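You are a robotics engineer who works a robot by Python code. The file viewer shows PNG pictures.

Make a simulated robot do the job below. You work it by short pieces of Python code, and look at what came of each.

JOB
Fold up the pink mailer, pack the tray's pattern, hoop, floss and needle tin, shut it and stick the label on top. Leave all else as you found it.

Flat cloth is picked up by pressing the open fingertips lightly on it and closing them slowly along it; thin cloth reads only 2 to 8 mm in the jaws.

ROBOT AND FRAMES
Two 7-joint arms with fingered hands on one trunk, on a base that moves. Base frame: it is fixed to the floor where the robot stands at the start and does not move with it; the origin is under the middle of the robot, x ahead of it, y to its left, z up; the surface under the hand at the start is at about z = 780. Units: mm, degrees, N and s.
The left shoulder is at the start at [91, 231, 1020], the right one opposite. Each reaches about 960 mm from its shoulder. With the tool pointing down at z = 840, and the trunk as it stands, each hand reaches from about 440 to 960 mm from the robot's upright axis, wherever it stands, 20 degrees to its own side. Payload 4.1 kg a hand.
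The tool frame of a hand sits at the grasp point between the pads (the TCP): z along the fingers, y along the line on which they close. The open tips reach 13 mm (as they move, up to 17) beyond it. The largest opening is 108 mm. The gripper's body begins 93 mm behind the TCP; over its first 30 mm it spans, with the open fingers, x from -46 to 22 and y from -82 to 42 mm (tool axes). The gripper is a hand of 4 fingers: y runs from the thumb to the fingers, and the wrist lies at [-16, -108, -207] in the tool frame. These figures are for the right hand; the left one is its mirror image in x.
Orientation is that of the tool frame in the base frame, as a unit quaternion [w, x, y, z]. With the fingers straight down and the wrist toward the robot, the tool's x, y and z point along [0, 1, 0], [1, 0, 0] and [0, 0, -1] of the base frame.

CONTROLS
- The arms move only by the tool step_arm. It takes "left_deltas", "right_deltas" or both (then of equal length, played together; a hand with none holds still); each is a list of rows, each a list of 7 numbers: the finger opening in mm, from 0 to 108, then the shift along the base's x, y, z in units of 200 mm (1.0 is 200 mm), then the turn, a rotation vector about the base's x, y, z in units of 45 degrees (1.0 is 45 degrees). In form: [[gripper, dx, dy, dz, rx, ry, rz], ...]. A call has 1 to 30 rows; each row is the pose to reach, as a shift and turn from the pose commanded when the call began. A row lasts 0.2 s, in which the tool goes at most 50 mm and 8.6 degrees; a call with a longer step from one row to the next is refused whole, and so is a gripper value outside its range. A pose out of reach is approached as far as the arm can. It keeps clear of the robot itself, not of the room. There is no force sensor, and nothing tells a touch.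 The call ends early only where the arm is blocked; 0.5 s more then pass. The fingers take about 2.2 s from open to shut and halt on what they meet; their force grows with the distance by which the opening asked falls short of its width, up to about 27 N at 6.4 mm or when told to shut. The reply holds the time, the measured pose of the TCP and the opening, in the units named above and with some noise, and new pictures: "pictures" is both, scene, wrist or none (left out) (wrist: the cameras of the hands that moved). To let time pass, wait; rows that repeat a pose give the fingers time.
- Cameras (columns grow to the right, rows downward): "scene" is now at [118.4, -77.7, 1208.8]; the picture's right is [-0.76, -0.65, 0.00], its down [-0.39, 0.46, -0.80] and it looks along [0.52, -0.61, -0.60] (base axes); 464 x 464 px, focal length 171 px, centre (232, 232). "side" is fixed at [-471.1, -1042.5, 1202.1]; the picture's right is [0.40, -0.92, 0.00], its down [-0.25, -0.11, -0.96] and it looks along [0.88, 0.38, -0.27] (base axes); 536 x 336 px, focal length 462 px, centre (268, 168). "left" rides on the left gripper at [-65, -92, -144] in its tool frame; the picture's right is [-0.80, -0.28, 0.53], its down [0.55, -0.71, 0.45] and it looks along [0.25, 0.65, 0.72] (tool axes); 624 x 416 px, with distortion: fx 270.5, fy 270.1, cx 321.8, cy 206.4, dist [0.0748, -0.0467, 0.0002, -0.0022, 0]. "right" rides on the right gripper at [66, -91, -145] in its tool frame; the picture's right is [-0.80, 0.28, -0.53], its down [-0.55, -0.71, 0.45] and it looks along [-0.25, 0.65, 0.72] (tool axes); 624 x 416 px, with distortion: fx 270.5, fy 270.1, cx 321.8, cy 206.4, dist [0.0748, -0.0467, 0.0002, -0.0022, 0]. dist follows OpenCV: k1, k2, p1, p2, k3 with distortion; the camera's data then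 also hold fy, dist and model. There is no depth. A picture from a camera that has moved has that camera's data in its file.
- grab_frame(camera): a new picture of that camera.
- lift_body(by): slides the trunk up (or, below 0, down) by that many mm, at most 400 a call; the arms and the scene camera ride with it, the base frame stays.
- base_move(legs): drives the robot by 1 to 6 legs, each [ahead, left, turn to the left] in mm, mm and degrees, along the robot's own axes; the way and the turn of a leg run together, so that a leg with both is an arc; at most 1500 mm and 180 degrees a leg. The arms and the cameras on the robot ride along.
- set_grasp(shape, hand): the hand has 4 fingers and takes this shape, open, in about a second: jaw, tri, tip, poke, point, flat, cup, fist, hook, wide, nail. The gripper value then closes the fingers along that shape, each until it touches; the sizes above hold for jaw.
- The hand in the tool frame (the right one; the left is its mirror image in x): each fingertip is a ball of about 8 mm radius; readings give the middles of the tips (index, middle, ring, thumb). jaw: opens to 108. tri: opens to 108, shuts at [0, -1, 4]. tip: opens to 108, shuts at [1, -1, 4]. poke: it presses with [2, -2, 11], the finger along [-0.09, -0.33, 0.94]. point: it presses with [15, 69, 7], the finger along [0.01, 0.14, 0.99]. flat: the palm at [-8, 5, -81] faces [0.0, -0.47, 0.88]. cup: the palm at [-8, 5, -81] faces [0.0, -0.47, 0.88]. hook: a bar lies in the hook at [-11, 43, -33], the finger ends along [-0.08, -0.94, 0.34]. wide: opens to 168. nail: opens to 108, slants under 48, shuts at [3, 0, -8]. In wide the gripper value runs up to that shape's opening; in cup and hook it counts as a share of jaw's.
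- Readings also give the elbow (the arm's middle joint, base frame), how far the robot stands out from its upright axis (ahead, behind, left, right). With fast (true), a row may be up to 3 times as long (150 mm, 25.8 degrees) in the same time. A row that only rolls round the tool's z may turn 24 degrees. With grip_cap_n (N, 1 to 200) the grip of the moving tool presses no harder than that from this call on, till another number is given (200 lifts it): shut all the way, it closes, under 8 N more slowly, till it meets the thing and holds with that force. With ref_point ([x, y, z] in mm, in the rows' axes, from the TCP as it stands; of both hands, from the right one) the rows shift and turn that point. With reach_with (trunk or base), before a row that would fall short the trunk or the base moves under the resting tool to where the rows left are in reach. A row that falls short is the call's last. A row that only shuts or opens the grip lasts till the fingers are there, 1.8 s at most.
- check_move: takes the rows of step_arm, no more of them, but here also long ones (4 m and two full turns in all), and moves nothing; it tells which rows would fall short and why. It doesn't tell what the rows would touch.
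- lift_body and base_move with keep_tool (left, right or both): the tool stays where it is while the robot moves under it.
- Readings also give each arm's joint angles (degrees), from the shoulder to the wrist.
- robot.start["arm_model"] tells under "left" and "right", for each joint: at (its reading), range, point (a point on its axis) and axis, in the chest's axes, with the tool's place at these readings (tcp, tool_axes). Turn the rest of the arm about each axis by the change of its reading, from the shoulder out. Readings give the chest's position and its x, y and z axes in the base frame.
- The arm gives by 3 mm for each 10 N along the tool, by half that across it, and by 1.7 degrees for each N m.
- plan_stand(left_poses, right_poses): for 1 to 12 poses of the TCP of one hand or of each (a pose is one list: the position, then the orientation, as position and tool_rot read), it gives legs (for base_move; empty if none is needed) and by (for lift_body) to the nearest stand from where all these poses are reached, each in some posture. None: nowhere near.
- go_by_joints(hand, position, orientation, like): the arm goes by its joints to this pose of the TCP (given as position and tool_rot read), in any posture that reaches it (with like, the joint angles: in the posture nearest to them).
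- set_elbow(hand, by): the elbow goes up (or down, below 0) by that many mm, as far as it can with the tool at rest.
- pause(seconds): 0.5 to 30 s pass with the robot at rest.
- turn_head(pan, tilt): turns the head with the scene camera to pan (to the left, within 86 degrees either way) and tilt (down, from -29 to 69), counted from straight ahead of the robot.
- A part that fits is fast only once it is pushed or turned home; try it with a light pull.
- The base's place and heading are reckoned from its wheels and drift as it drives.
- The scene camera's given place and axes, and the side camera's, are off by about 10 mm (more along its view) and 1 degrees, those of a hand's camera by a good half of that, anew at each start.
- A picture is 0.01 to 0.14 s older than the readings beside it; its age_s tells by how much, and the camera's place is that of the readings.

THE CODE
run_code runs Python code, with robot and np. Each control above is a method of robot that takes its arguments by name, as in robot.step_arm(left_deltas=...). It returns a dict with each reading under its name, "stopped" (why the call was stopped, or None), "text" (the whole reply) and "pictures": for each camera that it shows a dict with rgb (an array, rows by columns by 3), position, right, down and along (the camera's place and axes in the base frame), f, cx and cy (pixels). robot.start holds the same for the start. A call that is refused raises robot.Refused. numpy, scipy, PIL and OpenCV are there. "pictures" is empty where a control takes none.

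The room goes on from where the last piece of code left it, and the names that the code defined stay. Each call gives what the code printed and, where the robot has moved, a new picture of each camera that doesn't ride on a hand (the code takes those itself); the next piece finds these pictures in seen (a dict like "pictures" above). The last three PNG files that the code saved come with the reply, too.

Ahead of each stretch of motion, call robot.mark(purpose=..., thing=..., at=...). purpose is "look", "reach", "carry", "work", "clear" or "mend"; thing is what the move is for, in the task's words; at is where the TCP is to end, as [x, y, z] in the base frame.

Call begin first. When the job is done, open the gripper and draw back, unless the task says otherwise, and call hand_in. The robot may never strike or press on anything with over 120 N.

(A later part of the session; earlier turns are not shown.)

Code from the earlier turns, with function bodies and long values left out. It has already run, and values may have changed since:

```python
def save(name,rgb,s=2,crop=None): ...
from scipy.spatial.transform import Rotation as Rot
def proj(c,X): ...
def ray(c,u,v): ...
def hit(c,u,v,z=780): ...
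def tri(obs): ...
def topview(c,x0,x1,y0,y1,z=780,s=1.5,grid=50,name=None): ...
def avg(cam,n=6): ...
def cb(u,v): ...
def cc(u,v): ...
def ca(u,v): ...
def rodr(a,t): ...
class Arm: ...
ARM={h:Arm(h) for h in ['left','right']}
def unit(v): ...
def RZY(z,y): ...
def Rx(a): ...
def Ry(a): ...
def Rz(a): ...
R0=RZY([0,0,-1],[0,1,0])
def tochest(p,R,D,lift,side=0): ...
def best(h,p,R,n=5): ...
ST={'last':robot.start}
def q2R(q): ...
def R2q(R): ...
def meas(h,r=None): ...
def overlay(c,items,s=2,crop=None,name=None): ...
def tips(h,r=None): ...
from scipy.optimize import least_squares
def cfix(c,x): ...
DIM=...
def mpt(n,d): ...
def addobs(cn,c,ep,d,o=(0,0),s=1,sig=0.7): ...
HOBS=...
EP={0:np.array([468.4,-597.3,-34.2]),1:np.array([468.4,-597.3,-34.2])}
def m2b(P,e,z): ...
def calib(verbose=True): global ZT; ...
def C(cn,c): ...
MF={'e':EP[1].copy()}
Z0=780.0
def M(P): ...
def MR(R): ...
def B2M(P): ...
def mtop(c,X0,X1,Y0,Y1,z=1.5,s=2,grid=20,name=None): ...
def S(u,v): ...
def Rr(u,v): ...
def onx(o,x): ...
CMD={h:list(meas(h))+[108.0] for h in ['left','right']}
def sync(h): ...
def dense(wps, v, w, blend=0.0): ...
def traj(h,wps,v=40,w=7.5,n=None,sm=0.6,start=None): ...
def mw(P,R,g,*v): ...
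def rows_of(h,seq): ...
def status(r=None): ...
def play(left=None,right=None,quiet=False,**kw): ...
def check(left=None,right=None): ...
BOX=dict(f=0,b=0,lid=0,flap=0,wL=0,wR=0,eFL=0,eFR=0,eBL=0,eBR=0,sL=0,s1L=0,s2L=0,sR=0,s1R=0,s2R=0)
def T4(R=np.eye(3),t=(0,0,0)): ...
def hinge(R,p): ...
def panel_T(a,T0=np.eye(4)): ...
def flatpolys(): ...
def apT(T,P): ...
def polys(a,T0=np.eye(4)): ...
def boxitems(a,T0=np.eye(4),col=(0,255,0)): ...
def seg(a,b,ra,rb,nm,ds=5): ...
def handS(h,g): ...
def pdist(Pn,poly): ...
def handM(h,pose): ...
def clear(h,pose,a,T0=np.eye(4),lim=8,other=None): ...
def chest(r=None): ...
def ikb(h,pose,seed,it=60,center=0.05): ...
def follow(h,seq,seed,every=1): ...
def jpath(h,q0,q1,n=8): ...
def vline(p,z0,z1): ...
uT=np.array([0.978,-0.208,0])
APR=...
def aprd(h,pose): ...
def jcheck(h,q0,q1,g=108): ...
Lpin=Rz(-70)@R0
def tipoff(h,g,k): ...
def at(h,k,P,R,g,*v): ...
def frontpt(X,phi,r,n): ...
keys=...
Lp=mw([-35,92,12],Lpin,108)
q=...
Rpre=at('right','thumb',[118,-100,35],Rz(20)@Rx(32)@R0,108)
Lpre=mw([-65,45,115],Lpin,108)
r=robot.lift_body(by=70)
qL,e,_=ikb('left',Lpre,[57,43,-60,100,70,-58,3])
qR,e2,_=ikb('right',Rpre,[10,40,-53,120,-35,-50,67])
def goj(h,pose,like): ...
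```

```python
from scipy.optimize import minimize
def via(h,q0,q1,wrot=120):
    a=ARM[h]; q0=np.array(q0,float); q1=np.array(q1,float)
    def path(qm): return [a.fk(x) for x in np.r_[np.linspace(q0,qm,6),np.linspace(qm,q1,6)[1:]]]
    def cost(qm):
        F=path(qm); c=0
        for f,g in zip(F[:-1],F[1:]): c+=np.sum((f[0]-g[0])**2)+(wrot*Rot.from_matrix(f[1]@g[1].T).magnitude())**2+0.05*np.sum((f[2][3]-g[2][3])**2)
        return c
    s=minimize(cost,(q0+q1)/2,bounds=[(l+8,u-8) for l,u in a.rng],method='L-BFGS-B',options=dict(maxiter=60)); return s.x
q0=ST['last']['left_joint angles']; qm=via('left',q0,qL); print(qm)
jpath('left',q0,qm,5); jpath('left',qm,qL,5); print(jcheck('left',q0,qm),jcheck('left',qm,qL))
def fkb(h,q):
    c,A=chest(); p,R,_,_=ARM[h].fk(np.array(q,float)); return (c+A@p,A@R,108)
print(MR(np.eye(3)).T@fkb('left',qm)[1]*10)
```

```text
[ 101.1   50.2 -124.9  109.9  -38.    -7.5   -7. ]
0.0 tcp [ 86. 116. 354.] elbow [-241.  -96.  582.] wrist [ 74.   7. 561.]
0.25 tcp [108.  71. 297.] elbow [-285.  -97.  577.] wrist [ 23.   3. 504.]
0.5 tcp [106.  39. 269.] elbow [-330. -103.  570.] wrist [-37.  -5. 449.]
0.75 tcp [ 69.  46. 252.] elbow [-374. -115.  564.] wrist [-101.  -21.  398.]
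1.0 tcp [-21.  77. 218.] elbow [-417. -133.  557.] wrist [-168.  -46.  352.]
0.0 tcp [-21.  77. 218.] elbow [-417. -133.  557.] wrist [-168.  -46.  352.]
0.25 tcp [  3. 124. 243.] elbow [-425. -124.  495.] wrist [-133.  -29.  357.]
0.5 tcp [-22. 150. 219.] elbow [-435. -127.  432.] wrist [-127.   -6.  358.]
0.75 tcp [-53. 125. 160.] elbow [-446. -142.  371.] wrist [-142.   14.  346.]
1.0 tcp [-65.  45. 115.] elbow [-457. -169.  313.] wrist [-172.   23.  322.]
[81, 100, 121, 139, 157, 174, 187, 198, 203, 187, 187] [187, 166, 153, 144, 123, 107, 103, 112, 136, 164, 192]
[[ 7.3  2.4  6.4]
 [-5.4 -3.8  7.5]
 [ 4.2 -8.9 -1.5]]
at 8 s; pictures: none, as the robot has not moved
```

```python
robot.mark(purpose='reach',thing='floor of the pink mailer',at=list(map(float,Lpre[0])))
goj('left',fkb('left',qm),qm); status()
goj('left',Lpre,qL)
robot.mark(purpose='reach',thing='front wall of the pink mailer',at=list(map(float,Rpre[0])))
goj('right',Rpre,qR)
status(); print(ST['last']['chest position'],ST['last']['robot x, y, heading'],ST['last']['time_s'])
def snap(cams=('left','right'),n=2): return {c:avg(c,n) for c in cams}
P2=snap(['left','right','scene','side'])
overlay(C('left',P2['left']),boxitems(BOX),2,None,'a.png'); overlay(C('right',P2['right']),boxitems(BOX),2,None,'b.png')
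```

```text
left M [-22.2  76.2 217.2] err [-1.3 -0.8 -0.5] rot 0.1 gap 107.6 q [102, 50, -126, 111, -37, -8, -8] elb [-418. -135.  560.]
right M [ 508.2 -102.   387.8] err [1.3 0.9 1.2] rot 0.1 gap 107.7 q [23, 147, -56, 118, -14, 25, 137] elb [ 469. -516.  734.]
left M [-64.6  44.6 115.1] err [ 0.4 -0.4  0.1] rot 0.2 gap 107.6 q [56, 45, -61, 113, 68, -57, 2] elb [-456. -171.  313.]
right M [ 94.7 -55.   69.2] err [ 0.5 -0.  -0.2] rot 0.3 gap 107.7 q [2, 39, -53, 130, -32, -52, 62] elb [ 453. -421.  123.]
[19.5, -292.8, 1213.1] [16.8, -288.9, -31.3] 18.1
at 18 s; pictures: scene, side, a.png, b.png
```

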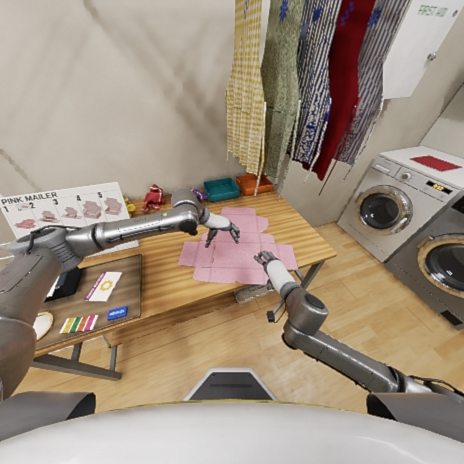

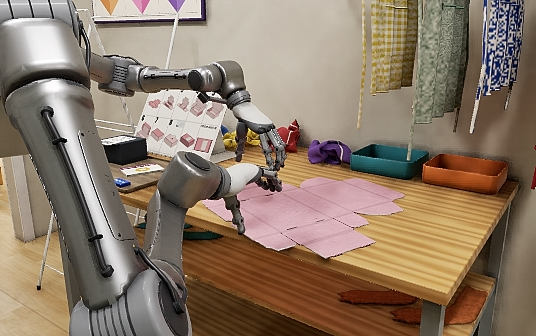

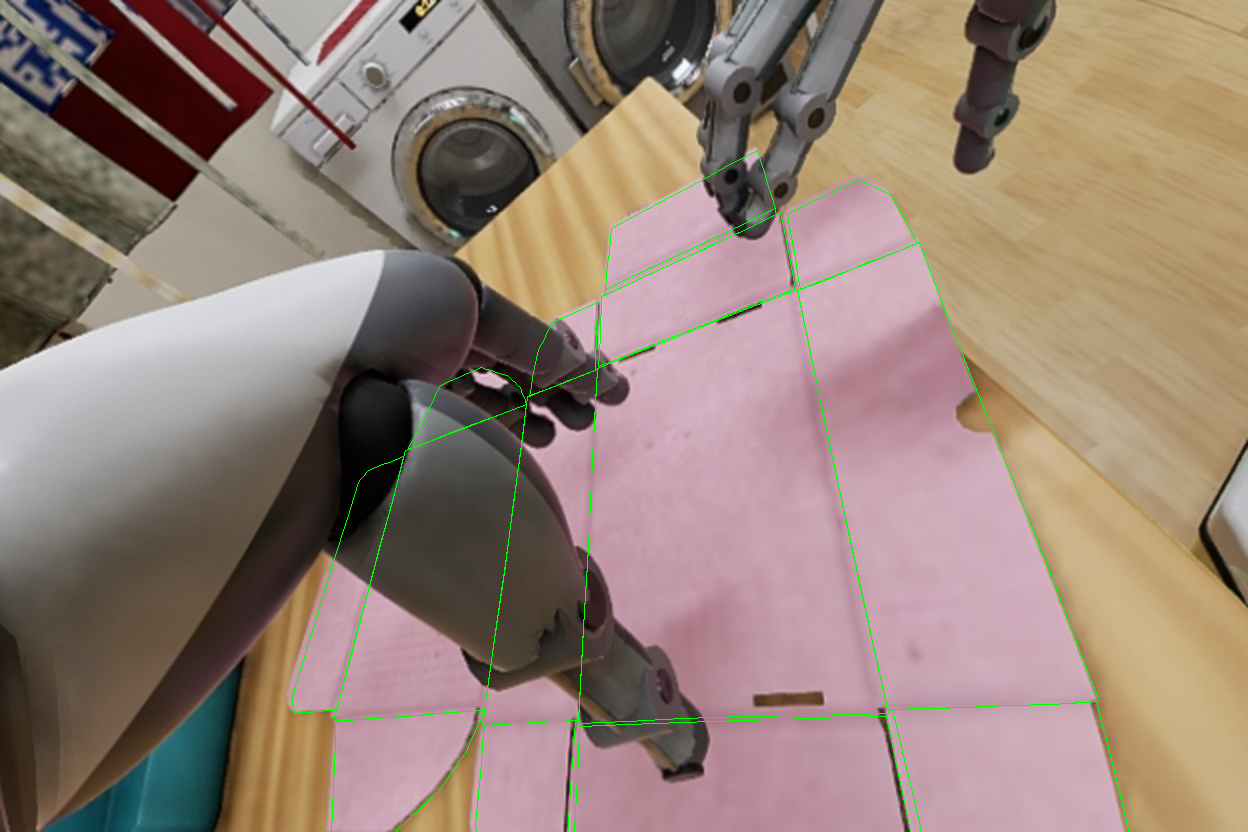

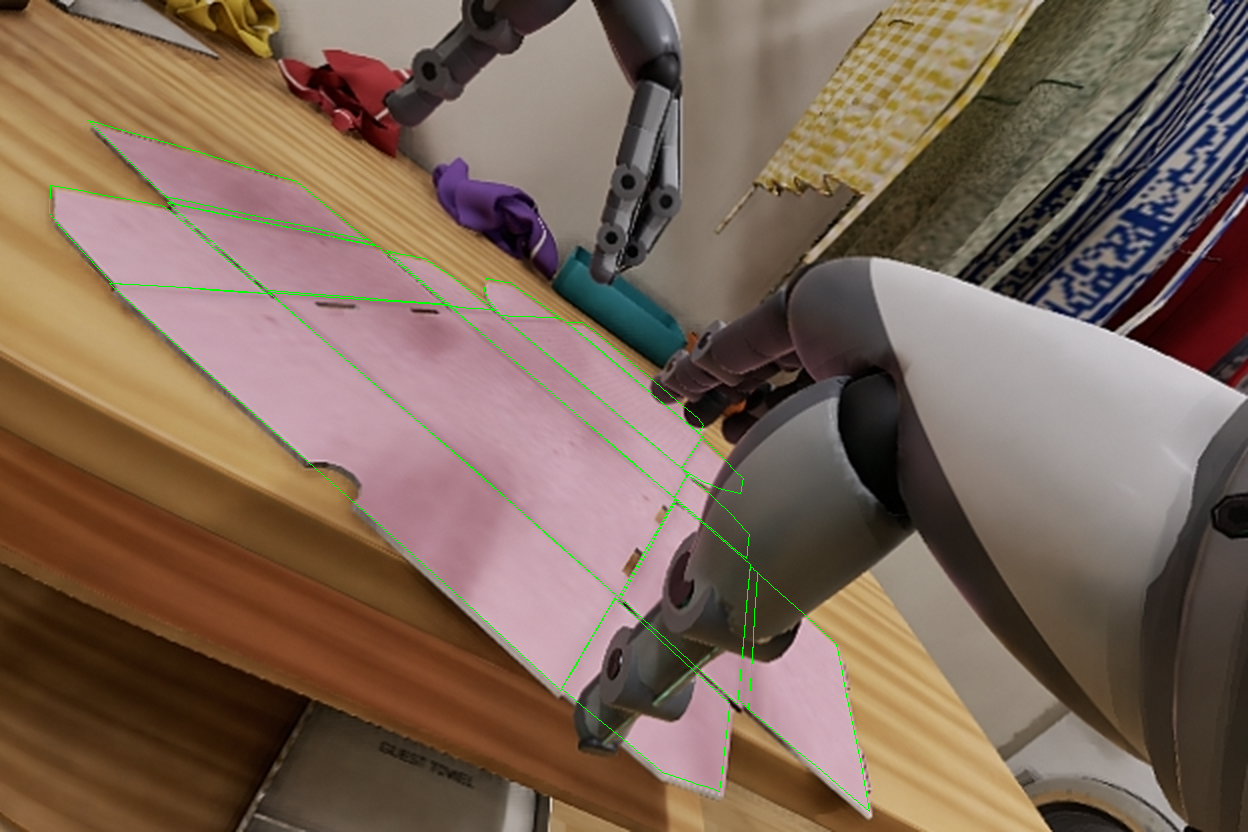

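```python
save('a.png',P2['left']['rgb'],4,(280,0,600,416))
save('b.png',P2['right']['rgb'],5,(10,20,330,270))
save('c.png',P2['right']['rgb'],6,(200,230,450,416))
```

```text
at 18 s; pictures: a.png, b.png, c.png
```

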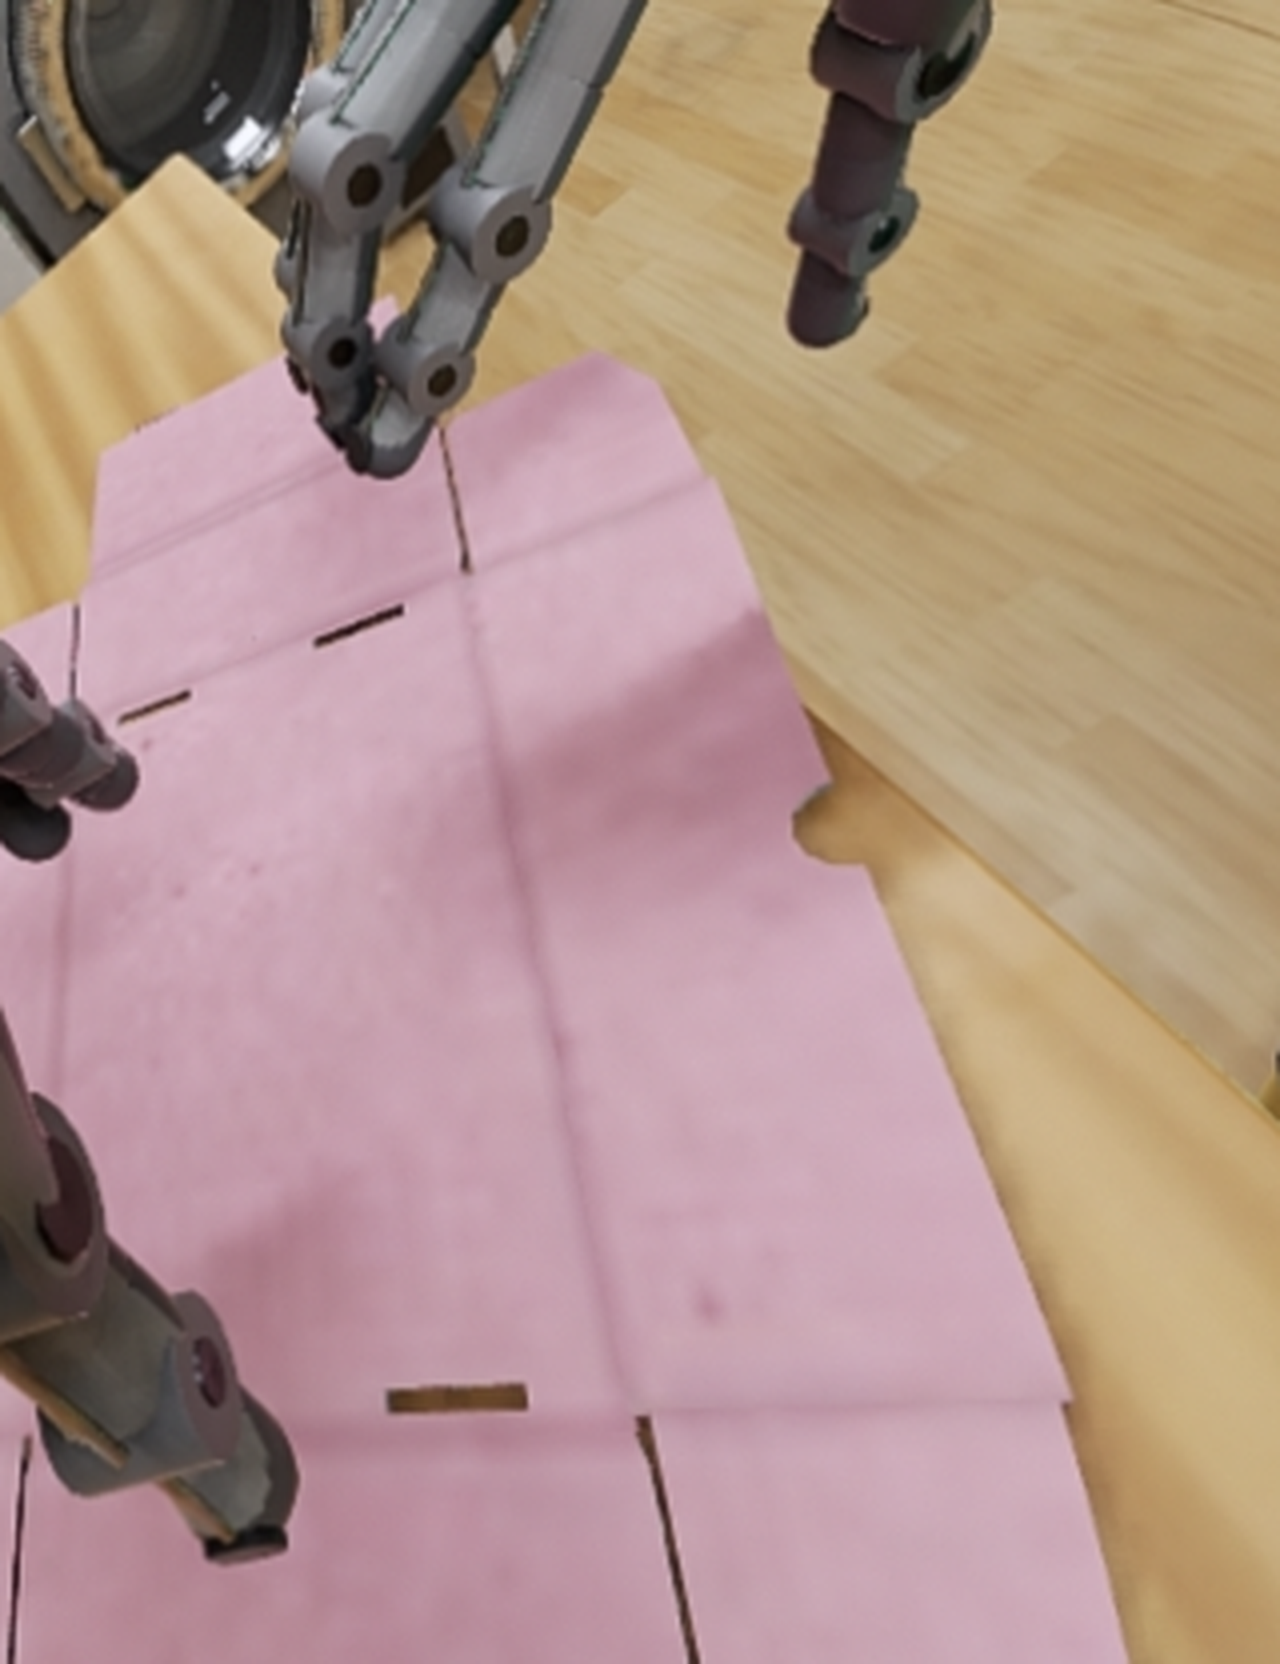

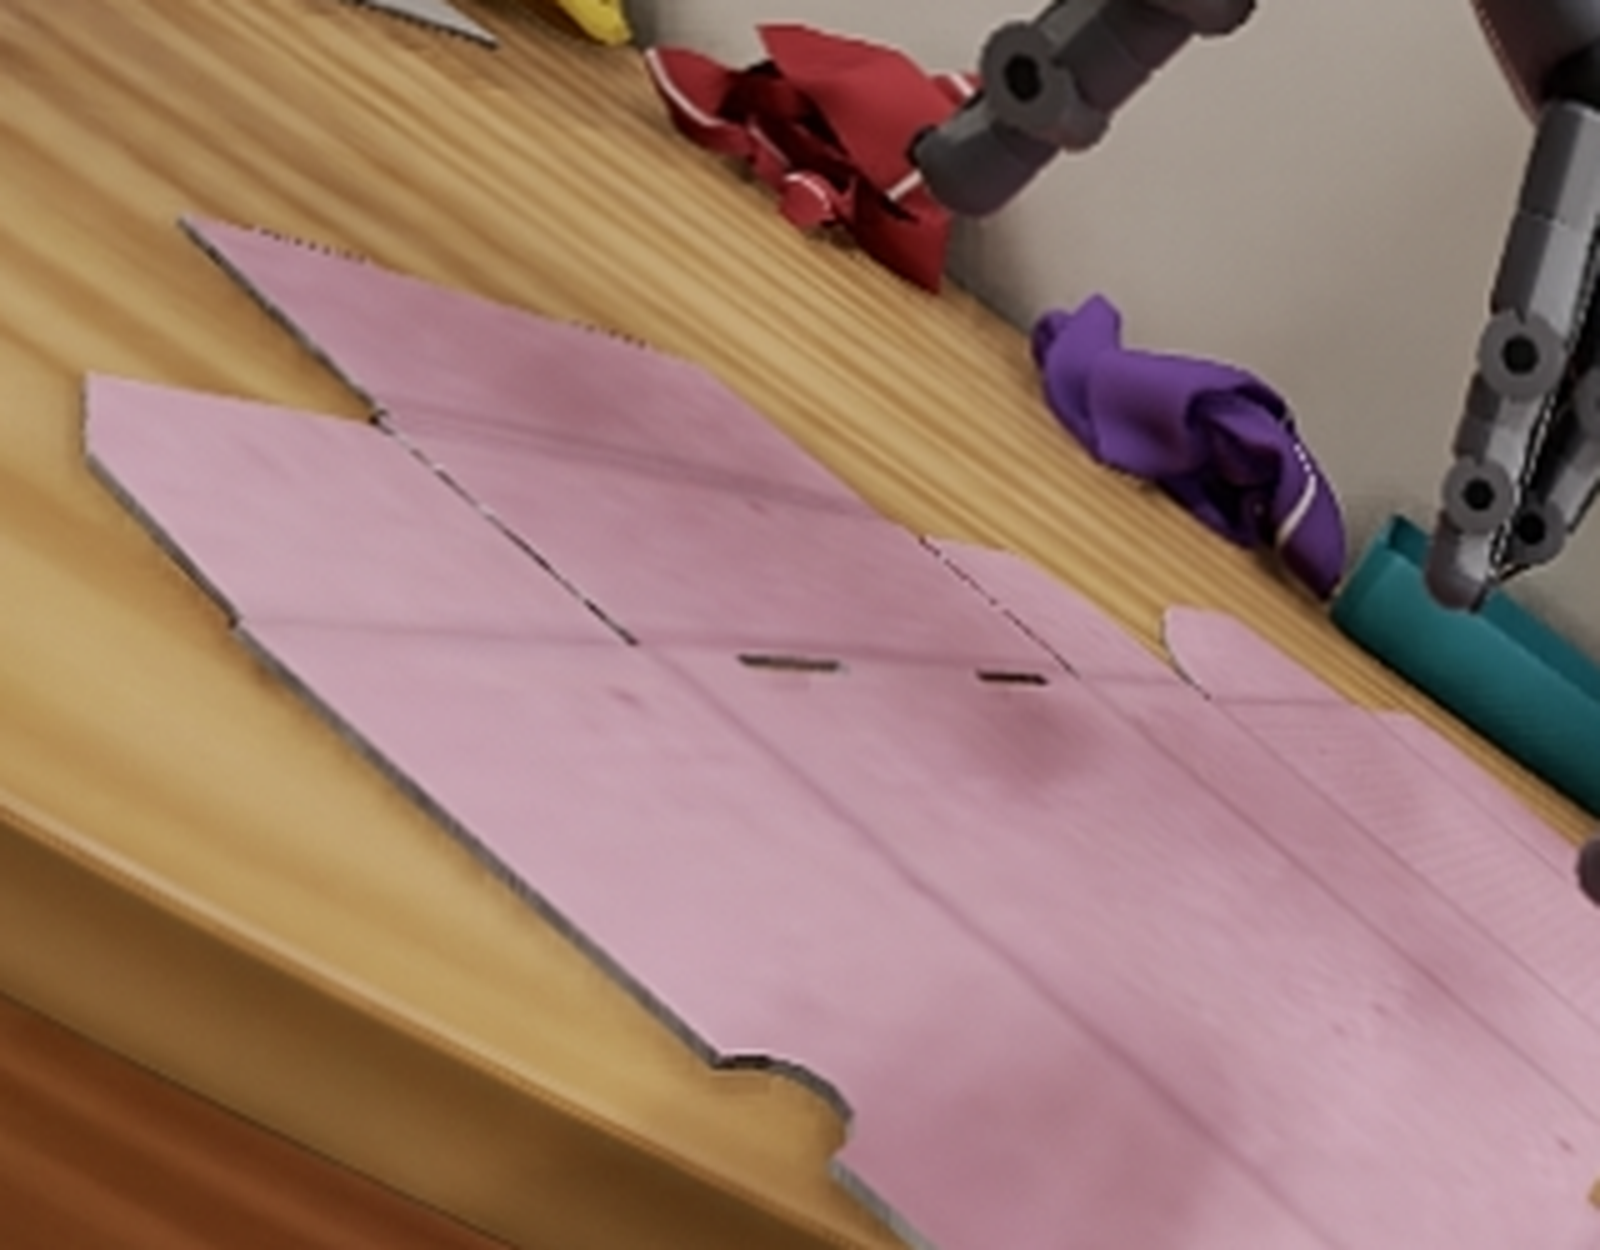

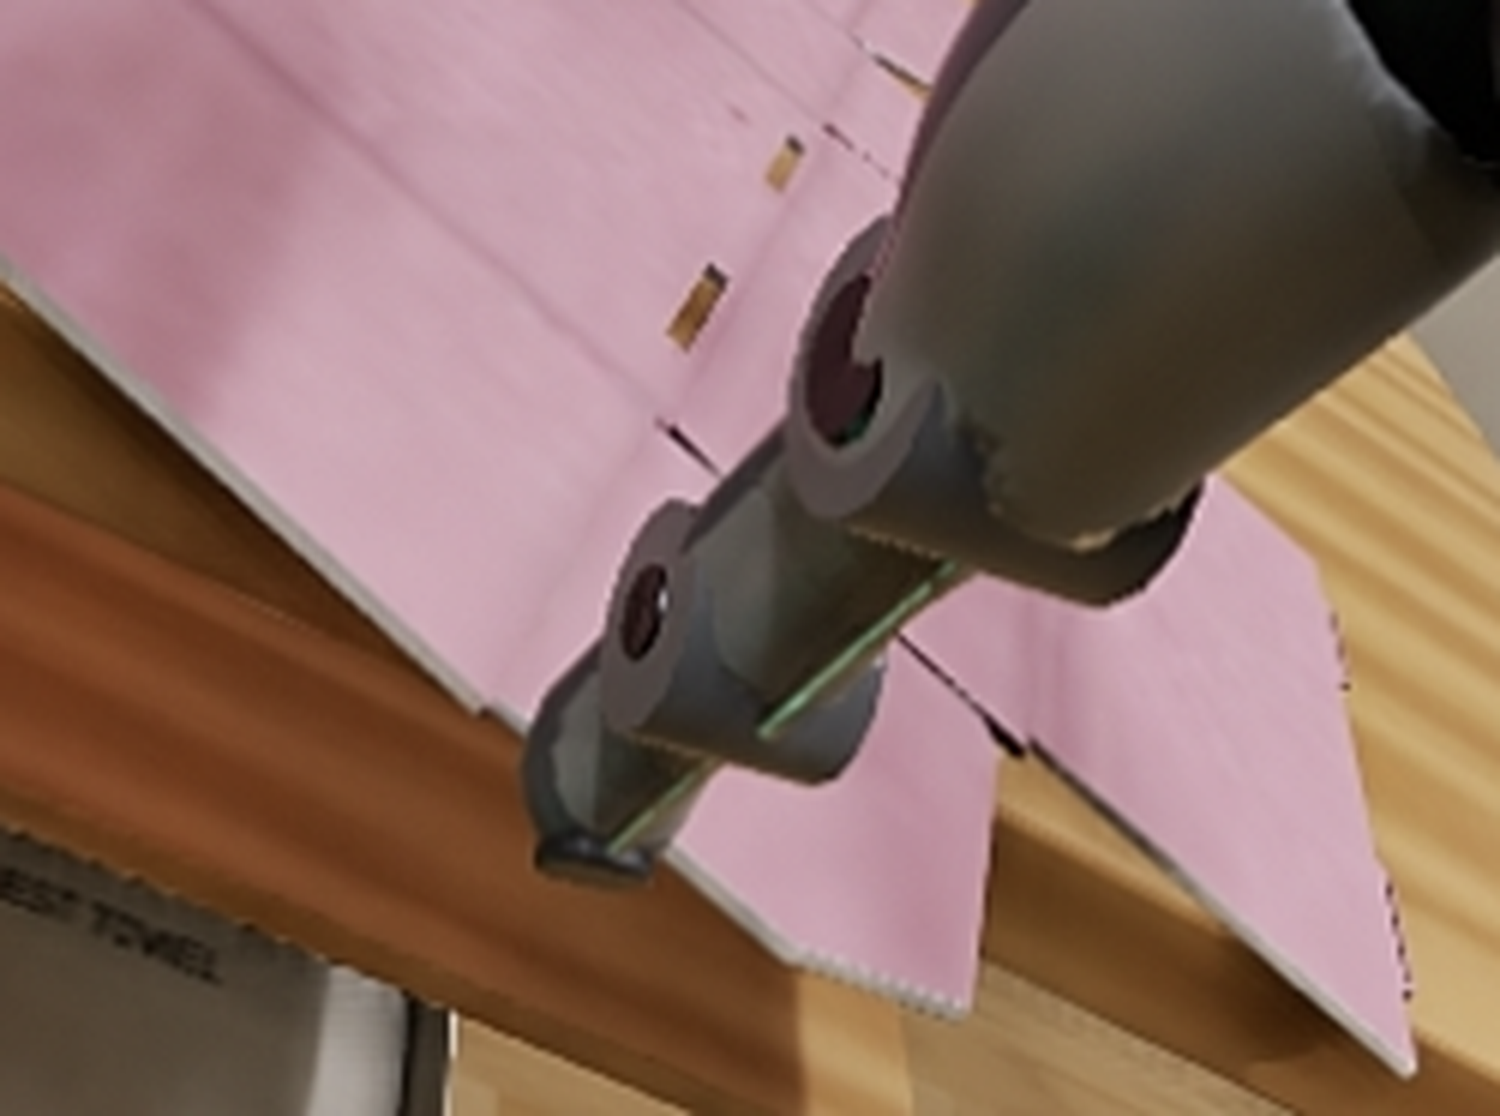

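```python
addobs('left',P2['left'],1,dict(RF=(466,572),Rs1=(402,610),Rs2=(316,642),Rs3=(189,694),Rs4=(121,720),RiB=(100,454),ReF2=(600,351),ReF3=(657,381),ReF4=(713,477),LF=(641,1416),Ls1=(527,1396),Ls2=(388,1401),LeF4=(1071,1401),LB=(27,1435),ReB1=(75,603)),(280,0),4)
addobs('right',P2['right'],1,dict(LiF=(182,214),LiB=(695,362),LeF2=(88,373),LeF3=(88,450),LeF4=(238,624),LF=(635,642),Ls1=(742,660),Ls2=(845,667),Ls3=(978,677),Ls4=(1045,681),LB=(1075,675),LeB1=(925,538),LeB2=(1007,551),Lw0=(1210,698),Lw1=(1167,607),Lw2=(1228,614)),(10,20),5)
addobs('right',P2['right'],1,dict(RF=(660,422),Rs1=(677,343),Rs2=(718,268),Rs3=(775,187),Rs4=(797,139),RB=(827,125),ReF4=(480,703),ReF3=(790,953),ReF2=(970,1005),RiF=(1415,1068),RiB=(1313,562)),(200,230),6)
HOBS+=[('left',P2['left'],tips('right')[[3,0]],[(280+820/4,313/4),(280+385/4,445/4)]),('right',P2['right'],tips('left')[[3,0]],[(10+968/5,20+168/5),(10+1462/5,20+572/5)])]
calib(); MF['e']=EP[1].copy()
mtop(C('right',P2['right']),-60,280,-110,60,s=4,name='a.png',z=0)
```

```text
left [2.74, 1.12, 3.84, 0.15, 0.33, 0.3]
right [-0.34, 0.36, -6.36, 0.19, 0.18, -0.3]
scene [1.53, 3.94, -6.97, -0.35, 0.04, -0.22]
side [0.13, -2.11, 7.88, -0.29, 0.08, 0.15]
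{'W': 112.8, 'D': 151.6, 'eo': 180.5, 'eb': 3.2, 'ec': 50.3, 'ecx': 156.4, 'ecy': 63.3, 'H': 68.0, 'ehx': 111.7, 'so': 185.8, 'si': 190.0, 'ie': 260.7, 'iy': 8.6, 'sx': 108.6, 's1': 22.1, 's2': 51.9, 'lx': 104.9, 'L': 142.8, 'wo': 164.9, 'w1': 62.9, 'w2': 115.2, 'oy': 2.0, 'F': 60.0, 'fx': 98.2}
{0: array([ 467.5, -597.5,  -34.1]), 1: array([ 467. , -595.4,  -33.5])} 782.3977779956398 0.6909734750579168
rms 0.8313495230013903 [('left', 'ReF1', [4.7, 0.8]), ('left', 'LoB', [-0.7, -2.4]), ('side', 'Lw3', [-2.4, -0.2]), ('left', 'LeF4', [-0.5, -2.6]), ('right', 'LeB2', [2.8, 0.3])]
at 18 s; pictures: a.png
```

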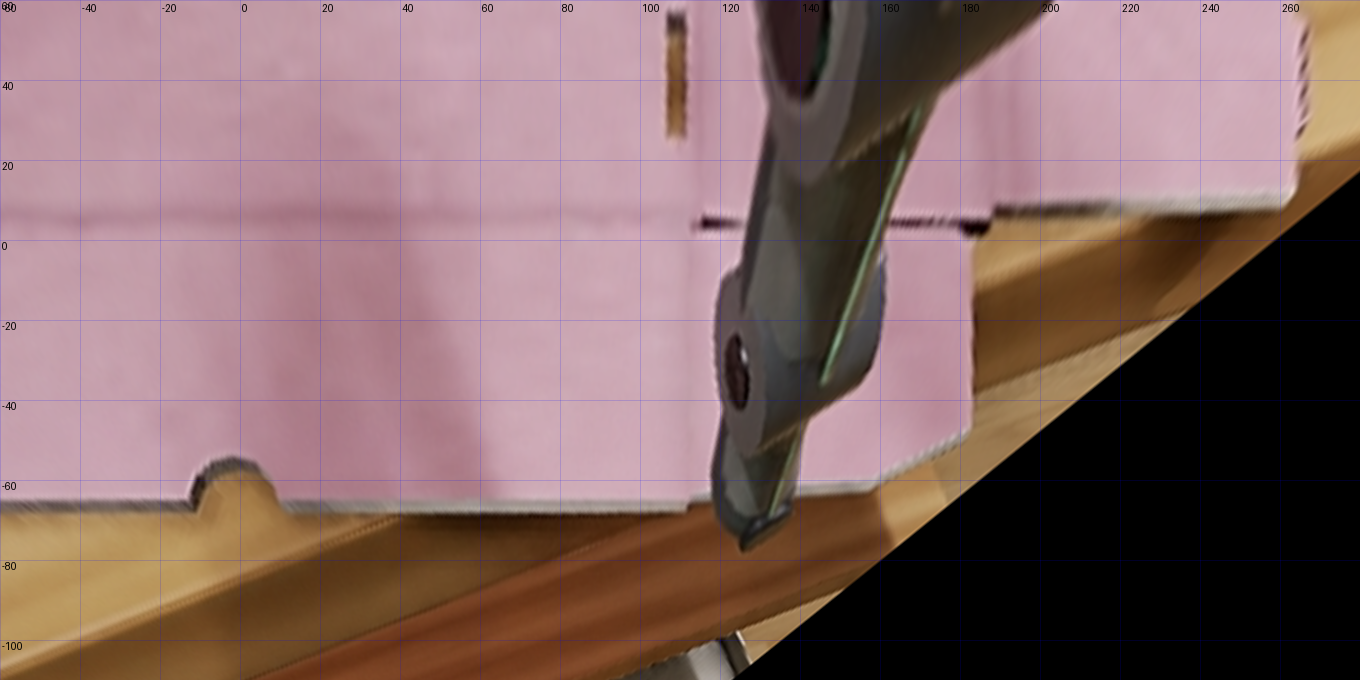

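```python
Lp=mw([-35,92,11],Rz(-70)@Rx(0.8)@R0,108)
tl=traj('left',[mw([-38,88,40],Rz(-70)@Rx(0.8)@R0,108),Lp+(12,)])
Rf=Rz(20)@Rx(35)@R0
tr=traj('right',[at('right','thumb',[112,-92,5],Rf,70),at('right','thumb',[108,-80,-22],Rf,60,15),at('right','thumb',frontpt(103,0,61,26),Rf,60,12)],n=len(tl)+1)
for s in tr: print(B2M(s[0]),round(s[2]),clear('right',s,BOX,lim=4))
check(left=tl,right=tr)
```

```text
[ 93.9 -57.6  62.4] 101 {}
[ 95.2 -59.8  50.5] 88 {}
[ 96.3 -61.6  37.6] 75 {'table/thumb': 0.5}
[ 96.2 -59.8  22.6] 66 {'table/thumb': -12.6}
[ 94.9 -53.9   7.9] 61 {'table/thumb': -25.9}
[ 92.  -43.    1.8] 60 {'table/thumb': -31.8}
[ 90.1 -35.5   0.4] 60 {'f/thumb': -0.0, 'eFR/thumb': 1.5, 'table/thumb': -33.2}
left 6 every row is in reach
left fingertips at the last pose, as now bent (base frame): [[540.0, -674.0, 788.0], [558.0, -680.0, 788.0], [576.0, -684.0, 792.0], [584.0, -559.0, 788.0]]
right 7 every row is in reach
right fingertips at the last pose, as now bent (base frame): [[441.0, -654.0, 812.0], [437.0, -673.0, 813.0], [430.0, -690.0, 816.0], [338.0, -646.0, 744.0]]
at 18 s; pictures: scene, side
```

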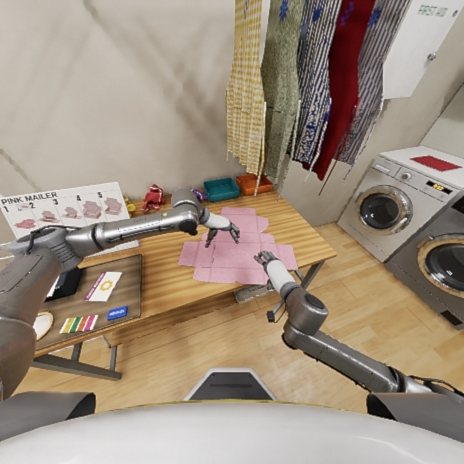

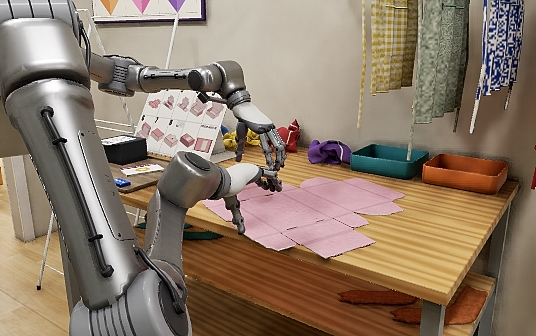

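```python
tl=traj('left',[mw([-38,88,40],Rz(-70)@Rx(0.8)@R0,108),Lp+(10,)],n=9)
tr=traj('right',[at('right','thumb',[112,-92,5],Rf,62),at('right','thumb',[108,-80,-24],Rf,60,15),at('right','thumb',frontpt(103,0,61,27),Rf,60,10)],n=11)
robot.mark(purpose='reach',thing='front wall of the pink mailer',at=list(map(float,tr[-1][0])))
play(left=tl,right=tr); print(ST['last']['right_fingertips'],ST['last']['left_fingertips'])
def look(a=None,T0=np.eye(4),cams=('left','right'),hands=False):
    global PP
    PP=snap(['left','right','scene','side'],1)
    for c,nm in zip(cams,['a.png','b.png','c.png']):
        it=boxitems(a,T0) if a else []
        if hands: it+=[('ball',t,(0,255,255),8) for h in ['left','right'] for t in tips(h)]
        if c in('left','right'): overlay(C(c,PP[c]),it,2,None,nm)
        elif c=='side': overlay(C(c,PP[c]),it,4,(130,70,450,290),nm)
        else: overlay(C(c,PP[c]),it,6,(140,160,330,320),nm)
    return PP
look(BOX)
```

```text
left M [-34.6  91.7  13.5] err [ 0.4 -0.3  2.5] rot 0.4 gap 107.4 q [53, 34, -66, 94, 67, -48, -8] elb [-398. -163.  260.]
right M [ 89.7 -36.4  -1.4] err [-0.3 -0.9 -0.8] rot 0.4 gap 59.8 q [-2, 33, -48, 114, -44, -36, 70] elb [ 421. -452.   97.]
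[[8.4, 36.9, 4.3], [-10.5, 38.6, 4.2], [-26.4, 39.2, 0.2], [-3.5, -37.8, 2.7]] [[-9.1, 60.8, 3.7], [9.8, 60.9, 3.6], [28.2, 61.6, -0.2], [7.0, -61.2, 1.7]]
at 21 s; pictures: scene, side, a.png, b.png
```

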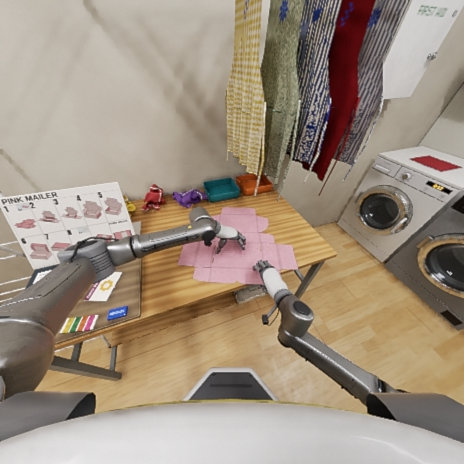

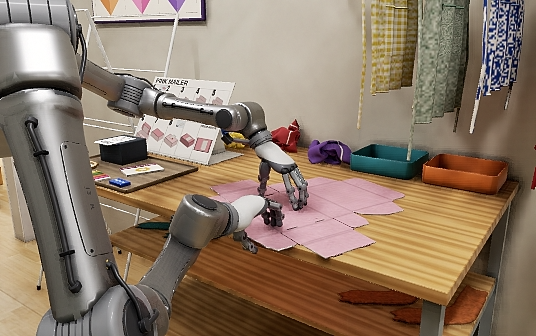

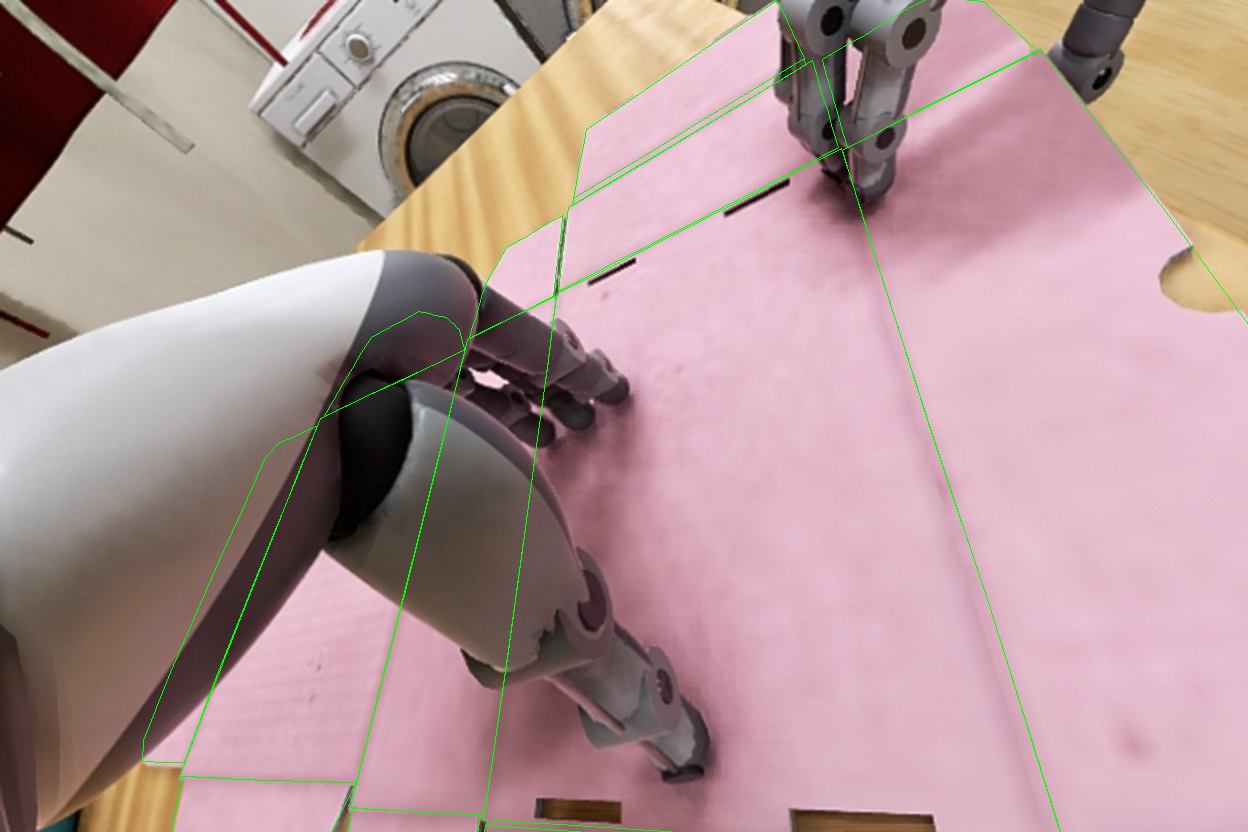

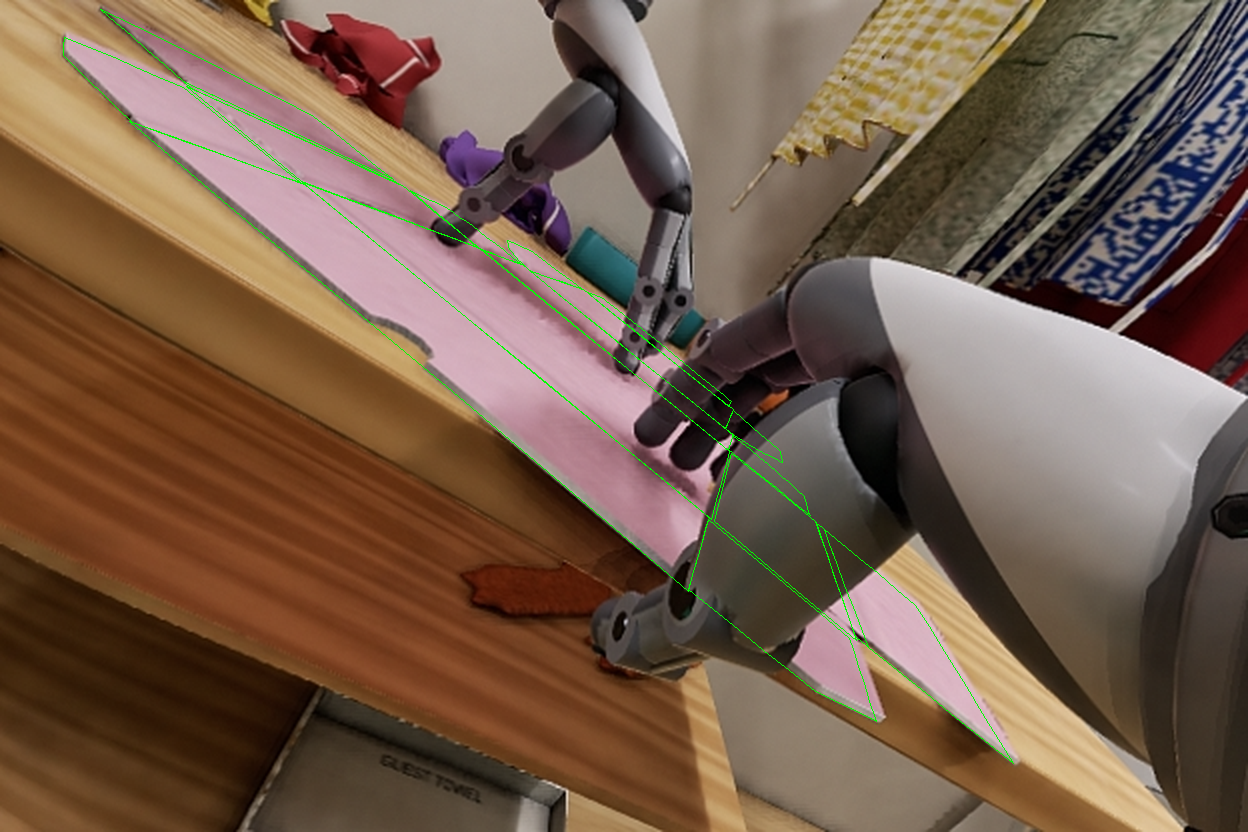

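```python
keys=[(12,57,19,35,20),(28,55,13,35,20),(45,53,10,34,18),(60,52,9,30,14),(75,50,9,24,10),(90,50,9,17,5),(103,50,9,12,2),(115,50,9,8,0)]
tr=traj('right',[at('right','thumb',frontpt(103-8*phi/115,phi,r_,n_),Rz(psi)@Rx(pit)@R0,60) for phi,r_,n_,pit,psi in keys],v=14,w=5)
print(len(tr)); check(right=tr)
robot.mark(purpose='work',thing='front wall of the pink mailer',at=list(map(float,tr[-1][0])))
play(right=tr); print(ST['last']['right_fingertips'])
look(dict(BOX,f=115))
```

```text
12
right 12 every row is in reach
right fingertips at the last pose, as now bent (base frame): [[493.0, -713.0, 841.0], [484.0, -729.0, 841.0], [475.0, -743.0, 845.0], [425.0, -682.0, 832.0]]
left M [-33.9  92.9  14.9] err [1.1 0.9 3.9] rot 0.7 gap 105.3 q [53, 34, -65, 94, 67, -48, -8] elb [-397. -164.  259.]
right M [92.5 46.9 61.6] err [ 0.9 -3.   1.8] rot 0.2 gap 58.1 q [23, 25, -45, 118, -3, -89, 58] elb [ 356. -281.  118.]
[[8.4, 36.9, 4.3], [-10.6, 36.7, 4.2], [-26.4, 39.2, 0.2], [-3.5, -36.0, 3.3]]
at 24 s; pictures: scene, side, a.png, b.png
```

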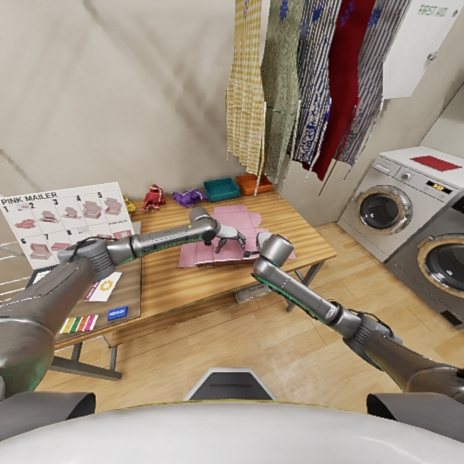

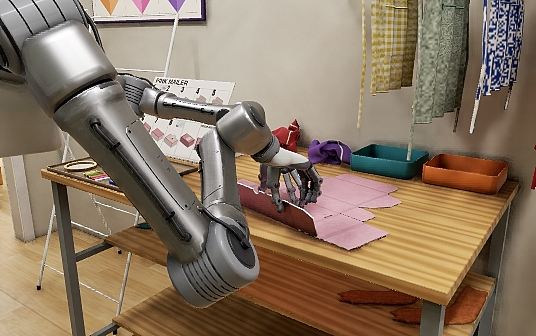

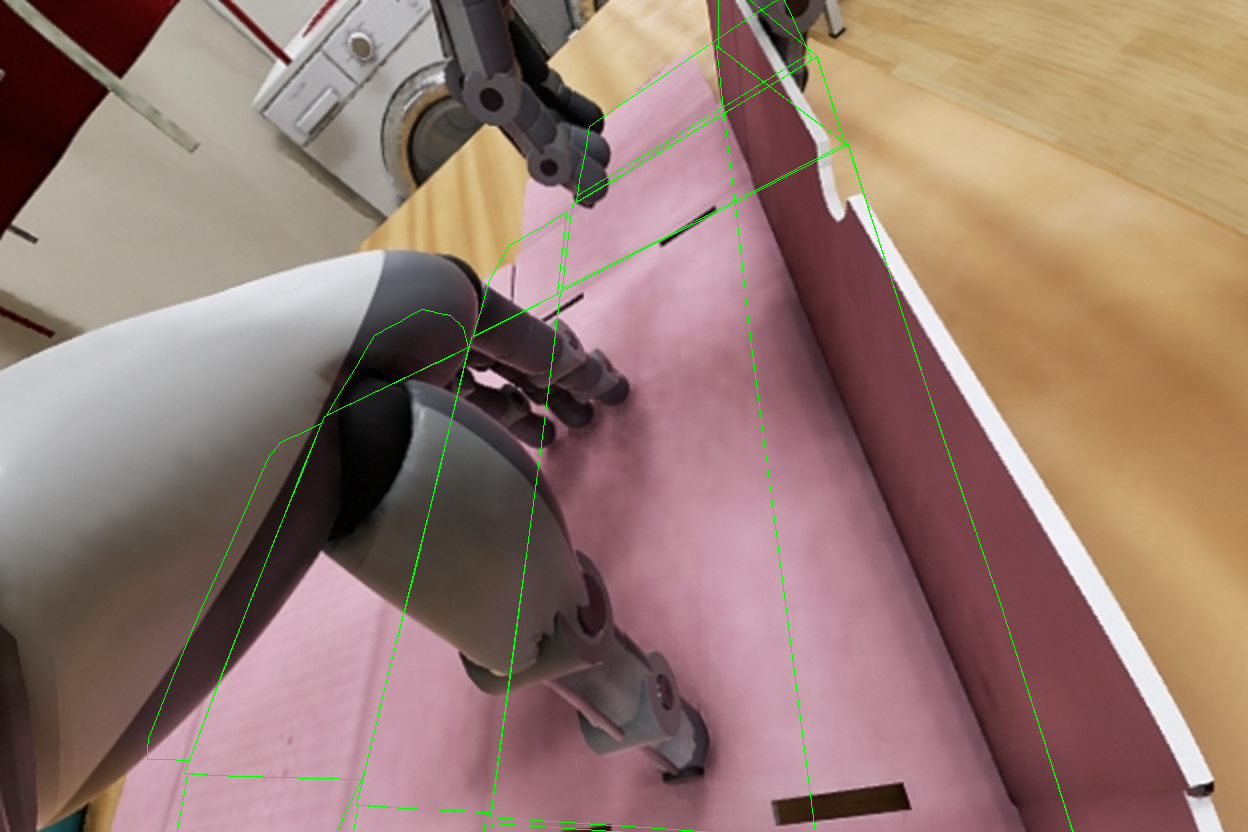

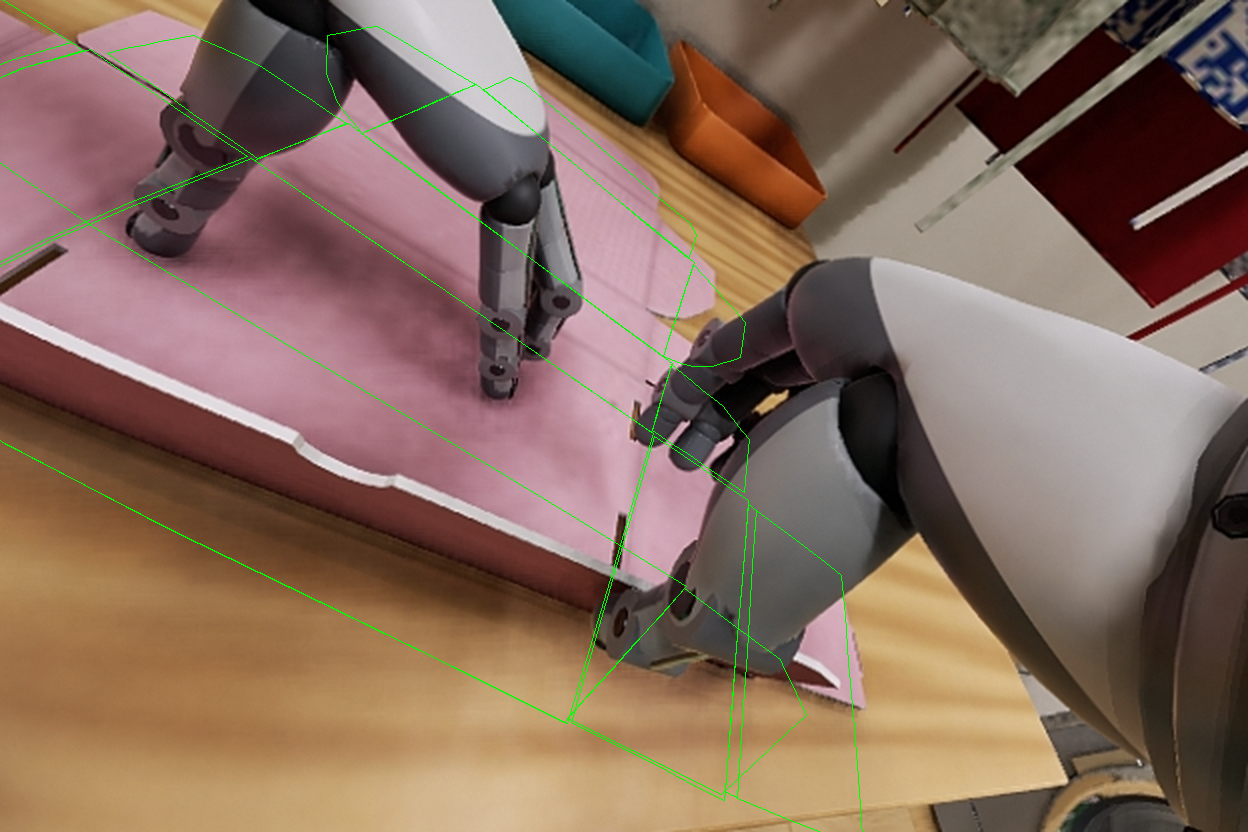

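```python
PANEL=dict(F='floor',B='floor',s1='floor',s2='floor',s3='floor',s4='floor',eF1='eF',eF2='eF',eF3='eF',eF4='f',eB1='eB',eB2='eB',eB3='eB',eB4='b',oF='s',oB='s',iF='s2',iB='s2',w0='lid',w1='w',w2='w',w3='lid',f0='lid',n='f',f1='flap')
def npt(n,a,T0=np.eye(4),T=None):
    T=T or panel_T(a,T0); face=1.7
    if n.endswith('-'): n=n[:-1]; face=0.0
    elif n.endswith('='): n=n[:-1]; face=0.85
    k=n[1:]; s=1 if n[0]=='R' else -1
    if k=='n': P=np.array([s*11.3,-DIM['H'],0])
    elif k=='f1': P=np.array([s*(DIM['fx']-3),DIM['D']+DIM['H']+DIM['L']+DIM['F']-2,0])
    else: P=mpt(n,DIM)
    P[2]=face; pn=PANEL[k]; pn=pn+n[0] if pn in('eF','eB','s','s2','w') else pn
    return apT(T[pn],P)
def fit(obs,a,free,pose=True,six=False,T0=None,upd=True):
    """obs: list of (camname,cam,dict,origin,scale)"""
    e0=MF['e'].copy(); cams=[C(o[0],o[1]) for o in obs]
    def un(x):
        b=dict(a); b.update(zip(free,x[6:])); e=e0+x[:3]*(1 if pose else 0)
        T=T4(Rx(x[4])@Ry(x[5]),(0,0,x[3])) if six else (np.eye(4) if T0 is None else T0)
        return b,e,T
    def f(x):
        b,e,T=un(x); TT=panel_T(b,T); r=[]
        for c,o in zip(cams,obs):
            for n,uv in o[2].items(): r+=list(proj(c,m2b(npt(n,b,T=TT),e,Z0))-(np.array(o[3])+np.array(uv)/o[4]))
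        return np.r_[r,x[:6]*0.003,(x[6:]-[a[k] for k in free])*0.01]
    s=least_squares(f,np.r_[np.zeros(6),[a[k] for k in free]],loss='soft_l1'); b,e,T=un(s.x)
    r=f(s.x); names=[(o[0],n) for o in obs for n in o[2]]
    print('pose',e,'shift in M',B2M([e[0],e[1],Z0])[:2],'dth',round(e[2]-e0[2],1),{k:round(b[k],1) for k in free},s.x[3:6] if six else '')
    print(' rms',np.sqrt(np.mean(r[:2*len(names)]**2)).round(2),[(names[i],r[2*i:2*i+2].round(1).tolist()) for i in range(len(names)) if np.abs(r[2*i:2*i+2]).max()>2.5])
    if upd: MF['e']=e; a.update({k:float(b[k]) for k in free})
    return T
Z0=780.4
BOX['f']=70
fit([('left',PP['left'],{'Ls1':(908,797),'Ls2':(775,812),'LF':(1017,805),'LeF4-':(1212,783),'Ln-':(865,196),'Rs1':(715,209),'Rs2':(661,244),'Rs3':(583,296),'RiF':(700,62),'ReB1':(514,266)},(0,0),2),
     ('right',PP['right'],{'Ls2':(62,248),'Rs2':(622,514),'Rs3':(634,440),'Rs4':(637,403),'Ln=':(299,436),'Rn=':(395,480),'RiF':(863,707),'LeB1':(78,42),'LeB2':(150,11)},(0,0),2)],BOX,['f'])
print(B2M(tips('right')),B2M(tips('left')))
look(BOX,hands=True); status()
```

```text
pose [ 481.7 -613.1  -25.8] shift in M [ 6.6 22. ] dth 7.8 {'f': np.float64(73.1)} 
 rms 3.4 [(('left', 'Ls1'), [-2.7, -1.3]), (('left', 'LF'), [2.8, 0.1]), (('left', 'LeF4-'), [-8.0, -0.6]), (('left', 'Ln-'), [-0.7, 8.3]), (('left', 'RiF'), [-4.9, -4.6]), (('left', 'ReB1'), [-3.3, -3.1]), (('right', 'Ln='), [-8.6, 6.7]), (('right', 'Rn='), [-5.4, 5.4]), (('right', 'LeB1'), [-2.2, -3.8])]
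[[ 85.   50.9  62. ]
 [103.8  48.2  62. ]
 [119.7  48.   66.3]
 [ 87.2 -22.3  53. ]] [[ 30.8  79.8  12.1]
 [ 28.7  98.8  12. ]
 [ 23.5 116.4  16.4]
 [-92.5  70.4  10.6]]
left M [-30.6  75.7  14.5] err [1.2 0.7 3.9] rot 0.7 gap 105.3 q [53, 34, -65, 94, 67, -48, -8] elb [-425. -130.  258.]
right M [88.4 13.  61.2] err [ 0.5 -3.1  1.8] rot 0.2 gap 58.1 q [23, 25, -45, 118, -3, -89, 58] elb [ 306. -347.  117.]
at 24 s; pictures: a.png, b.png
```

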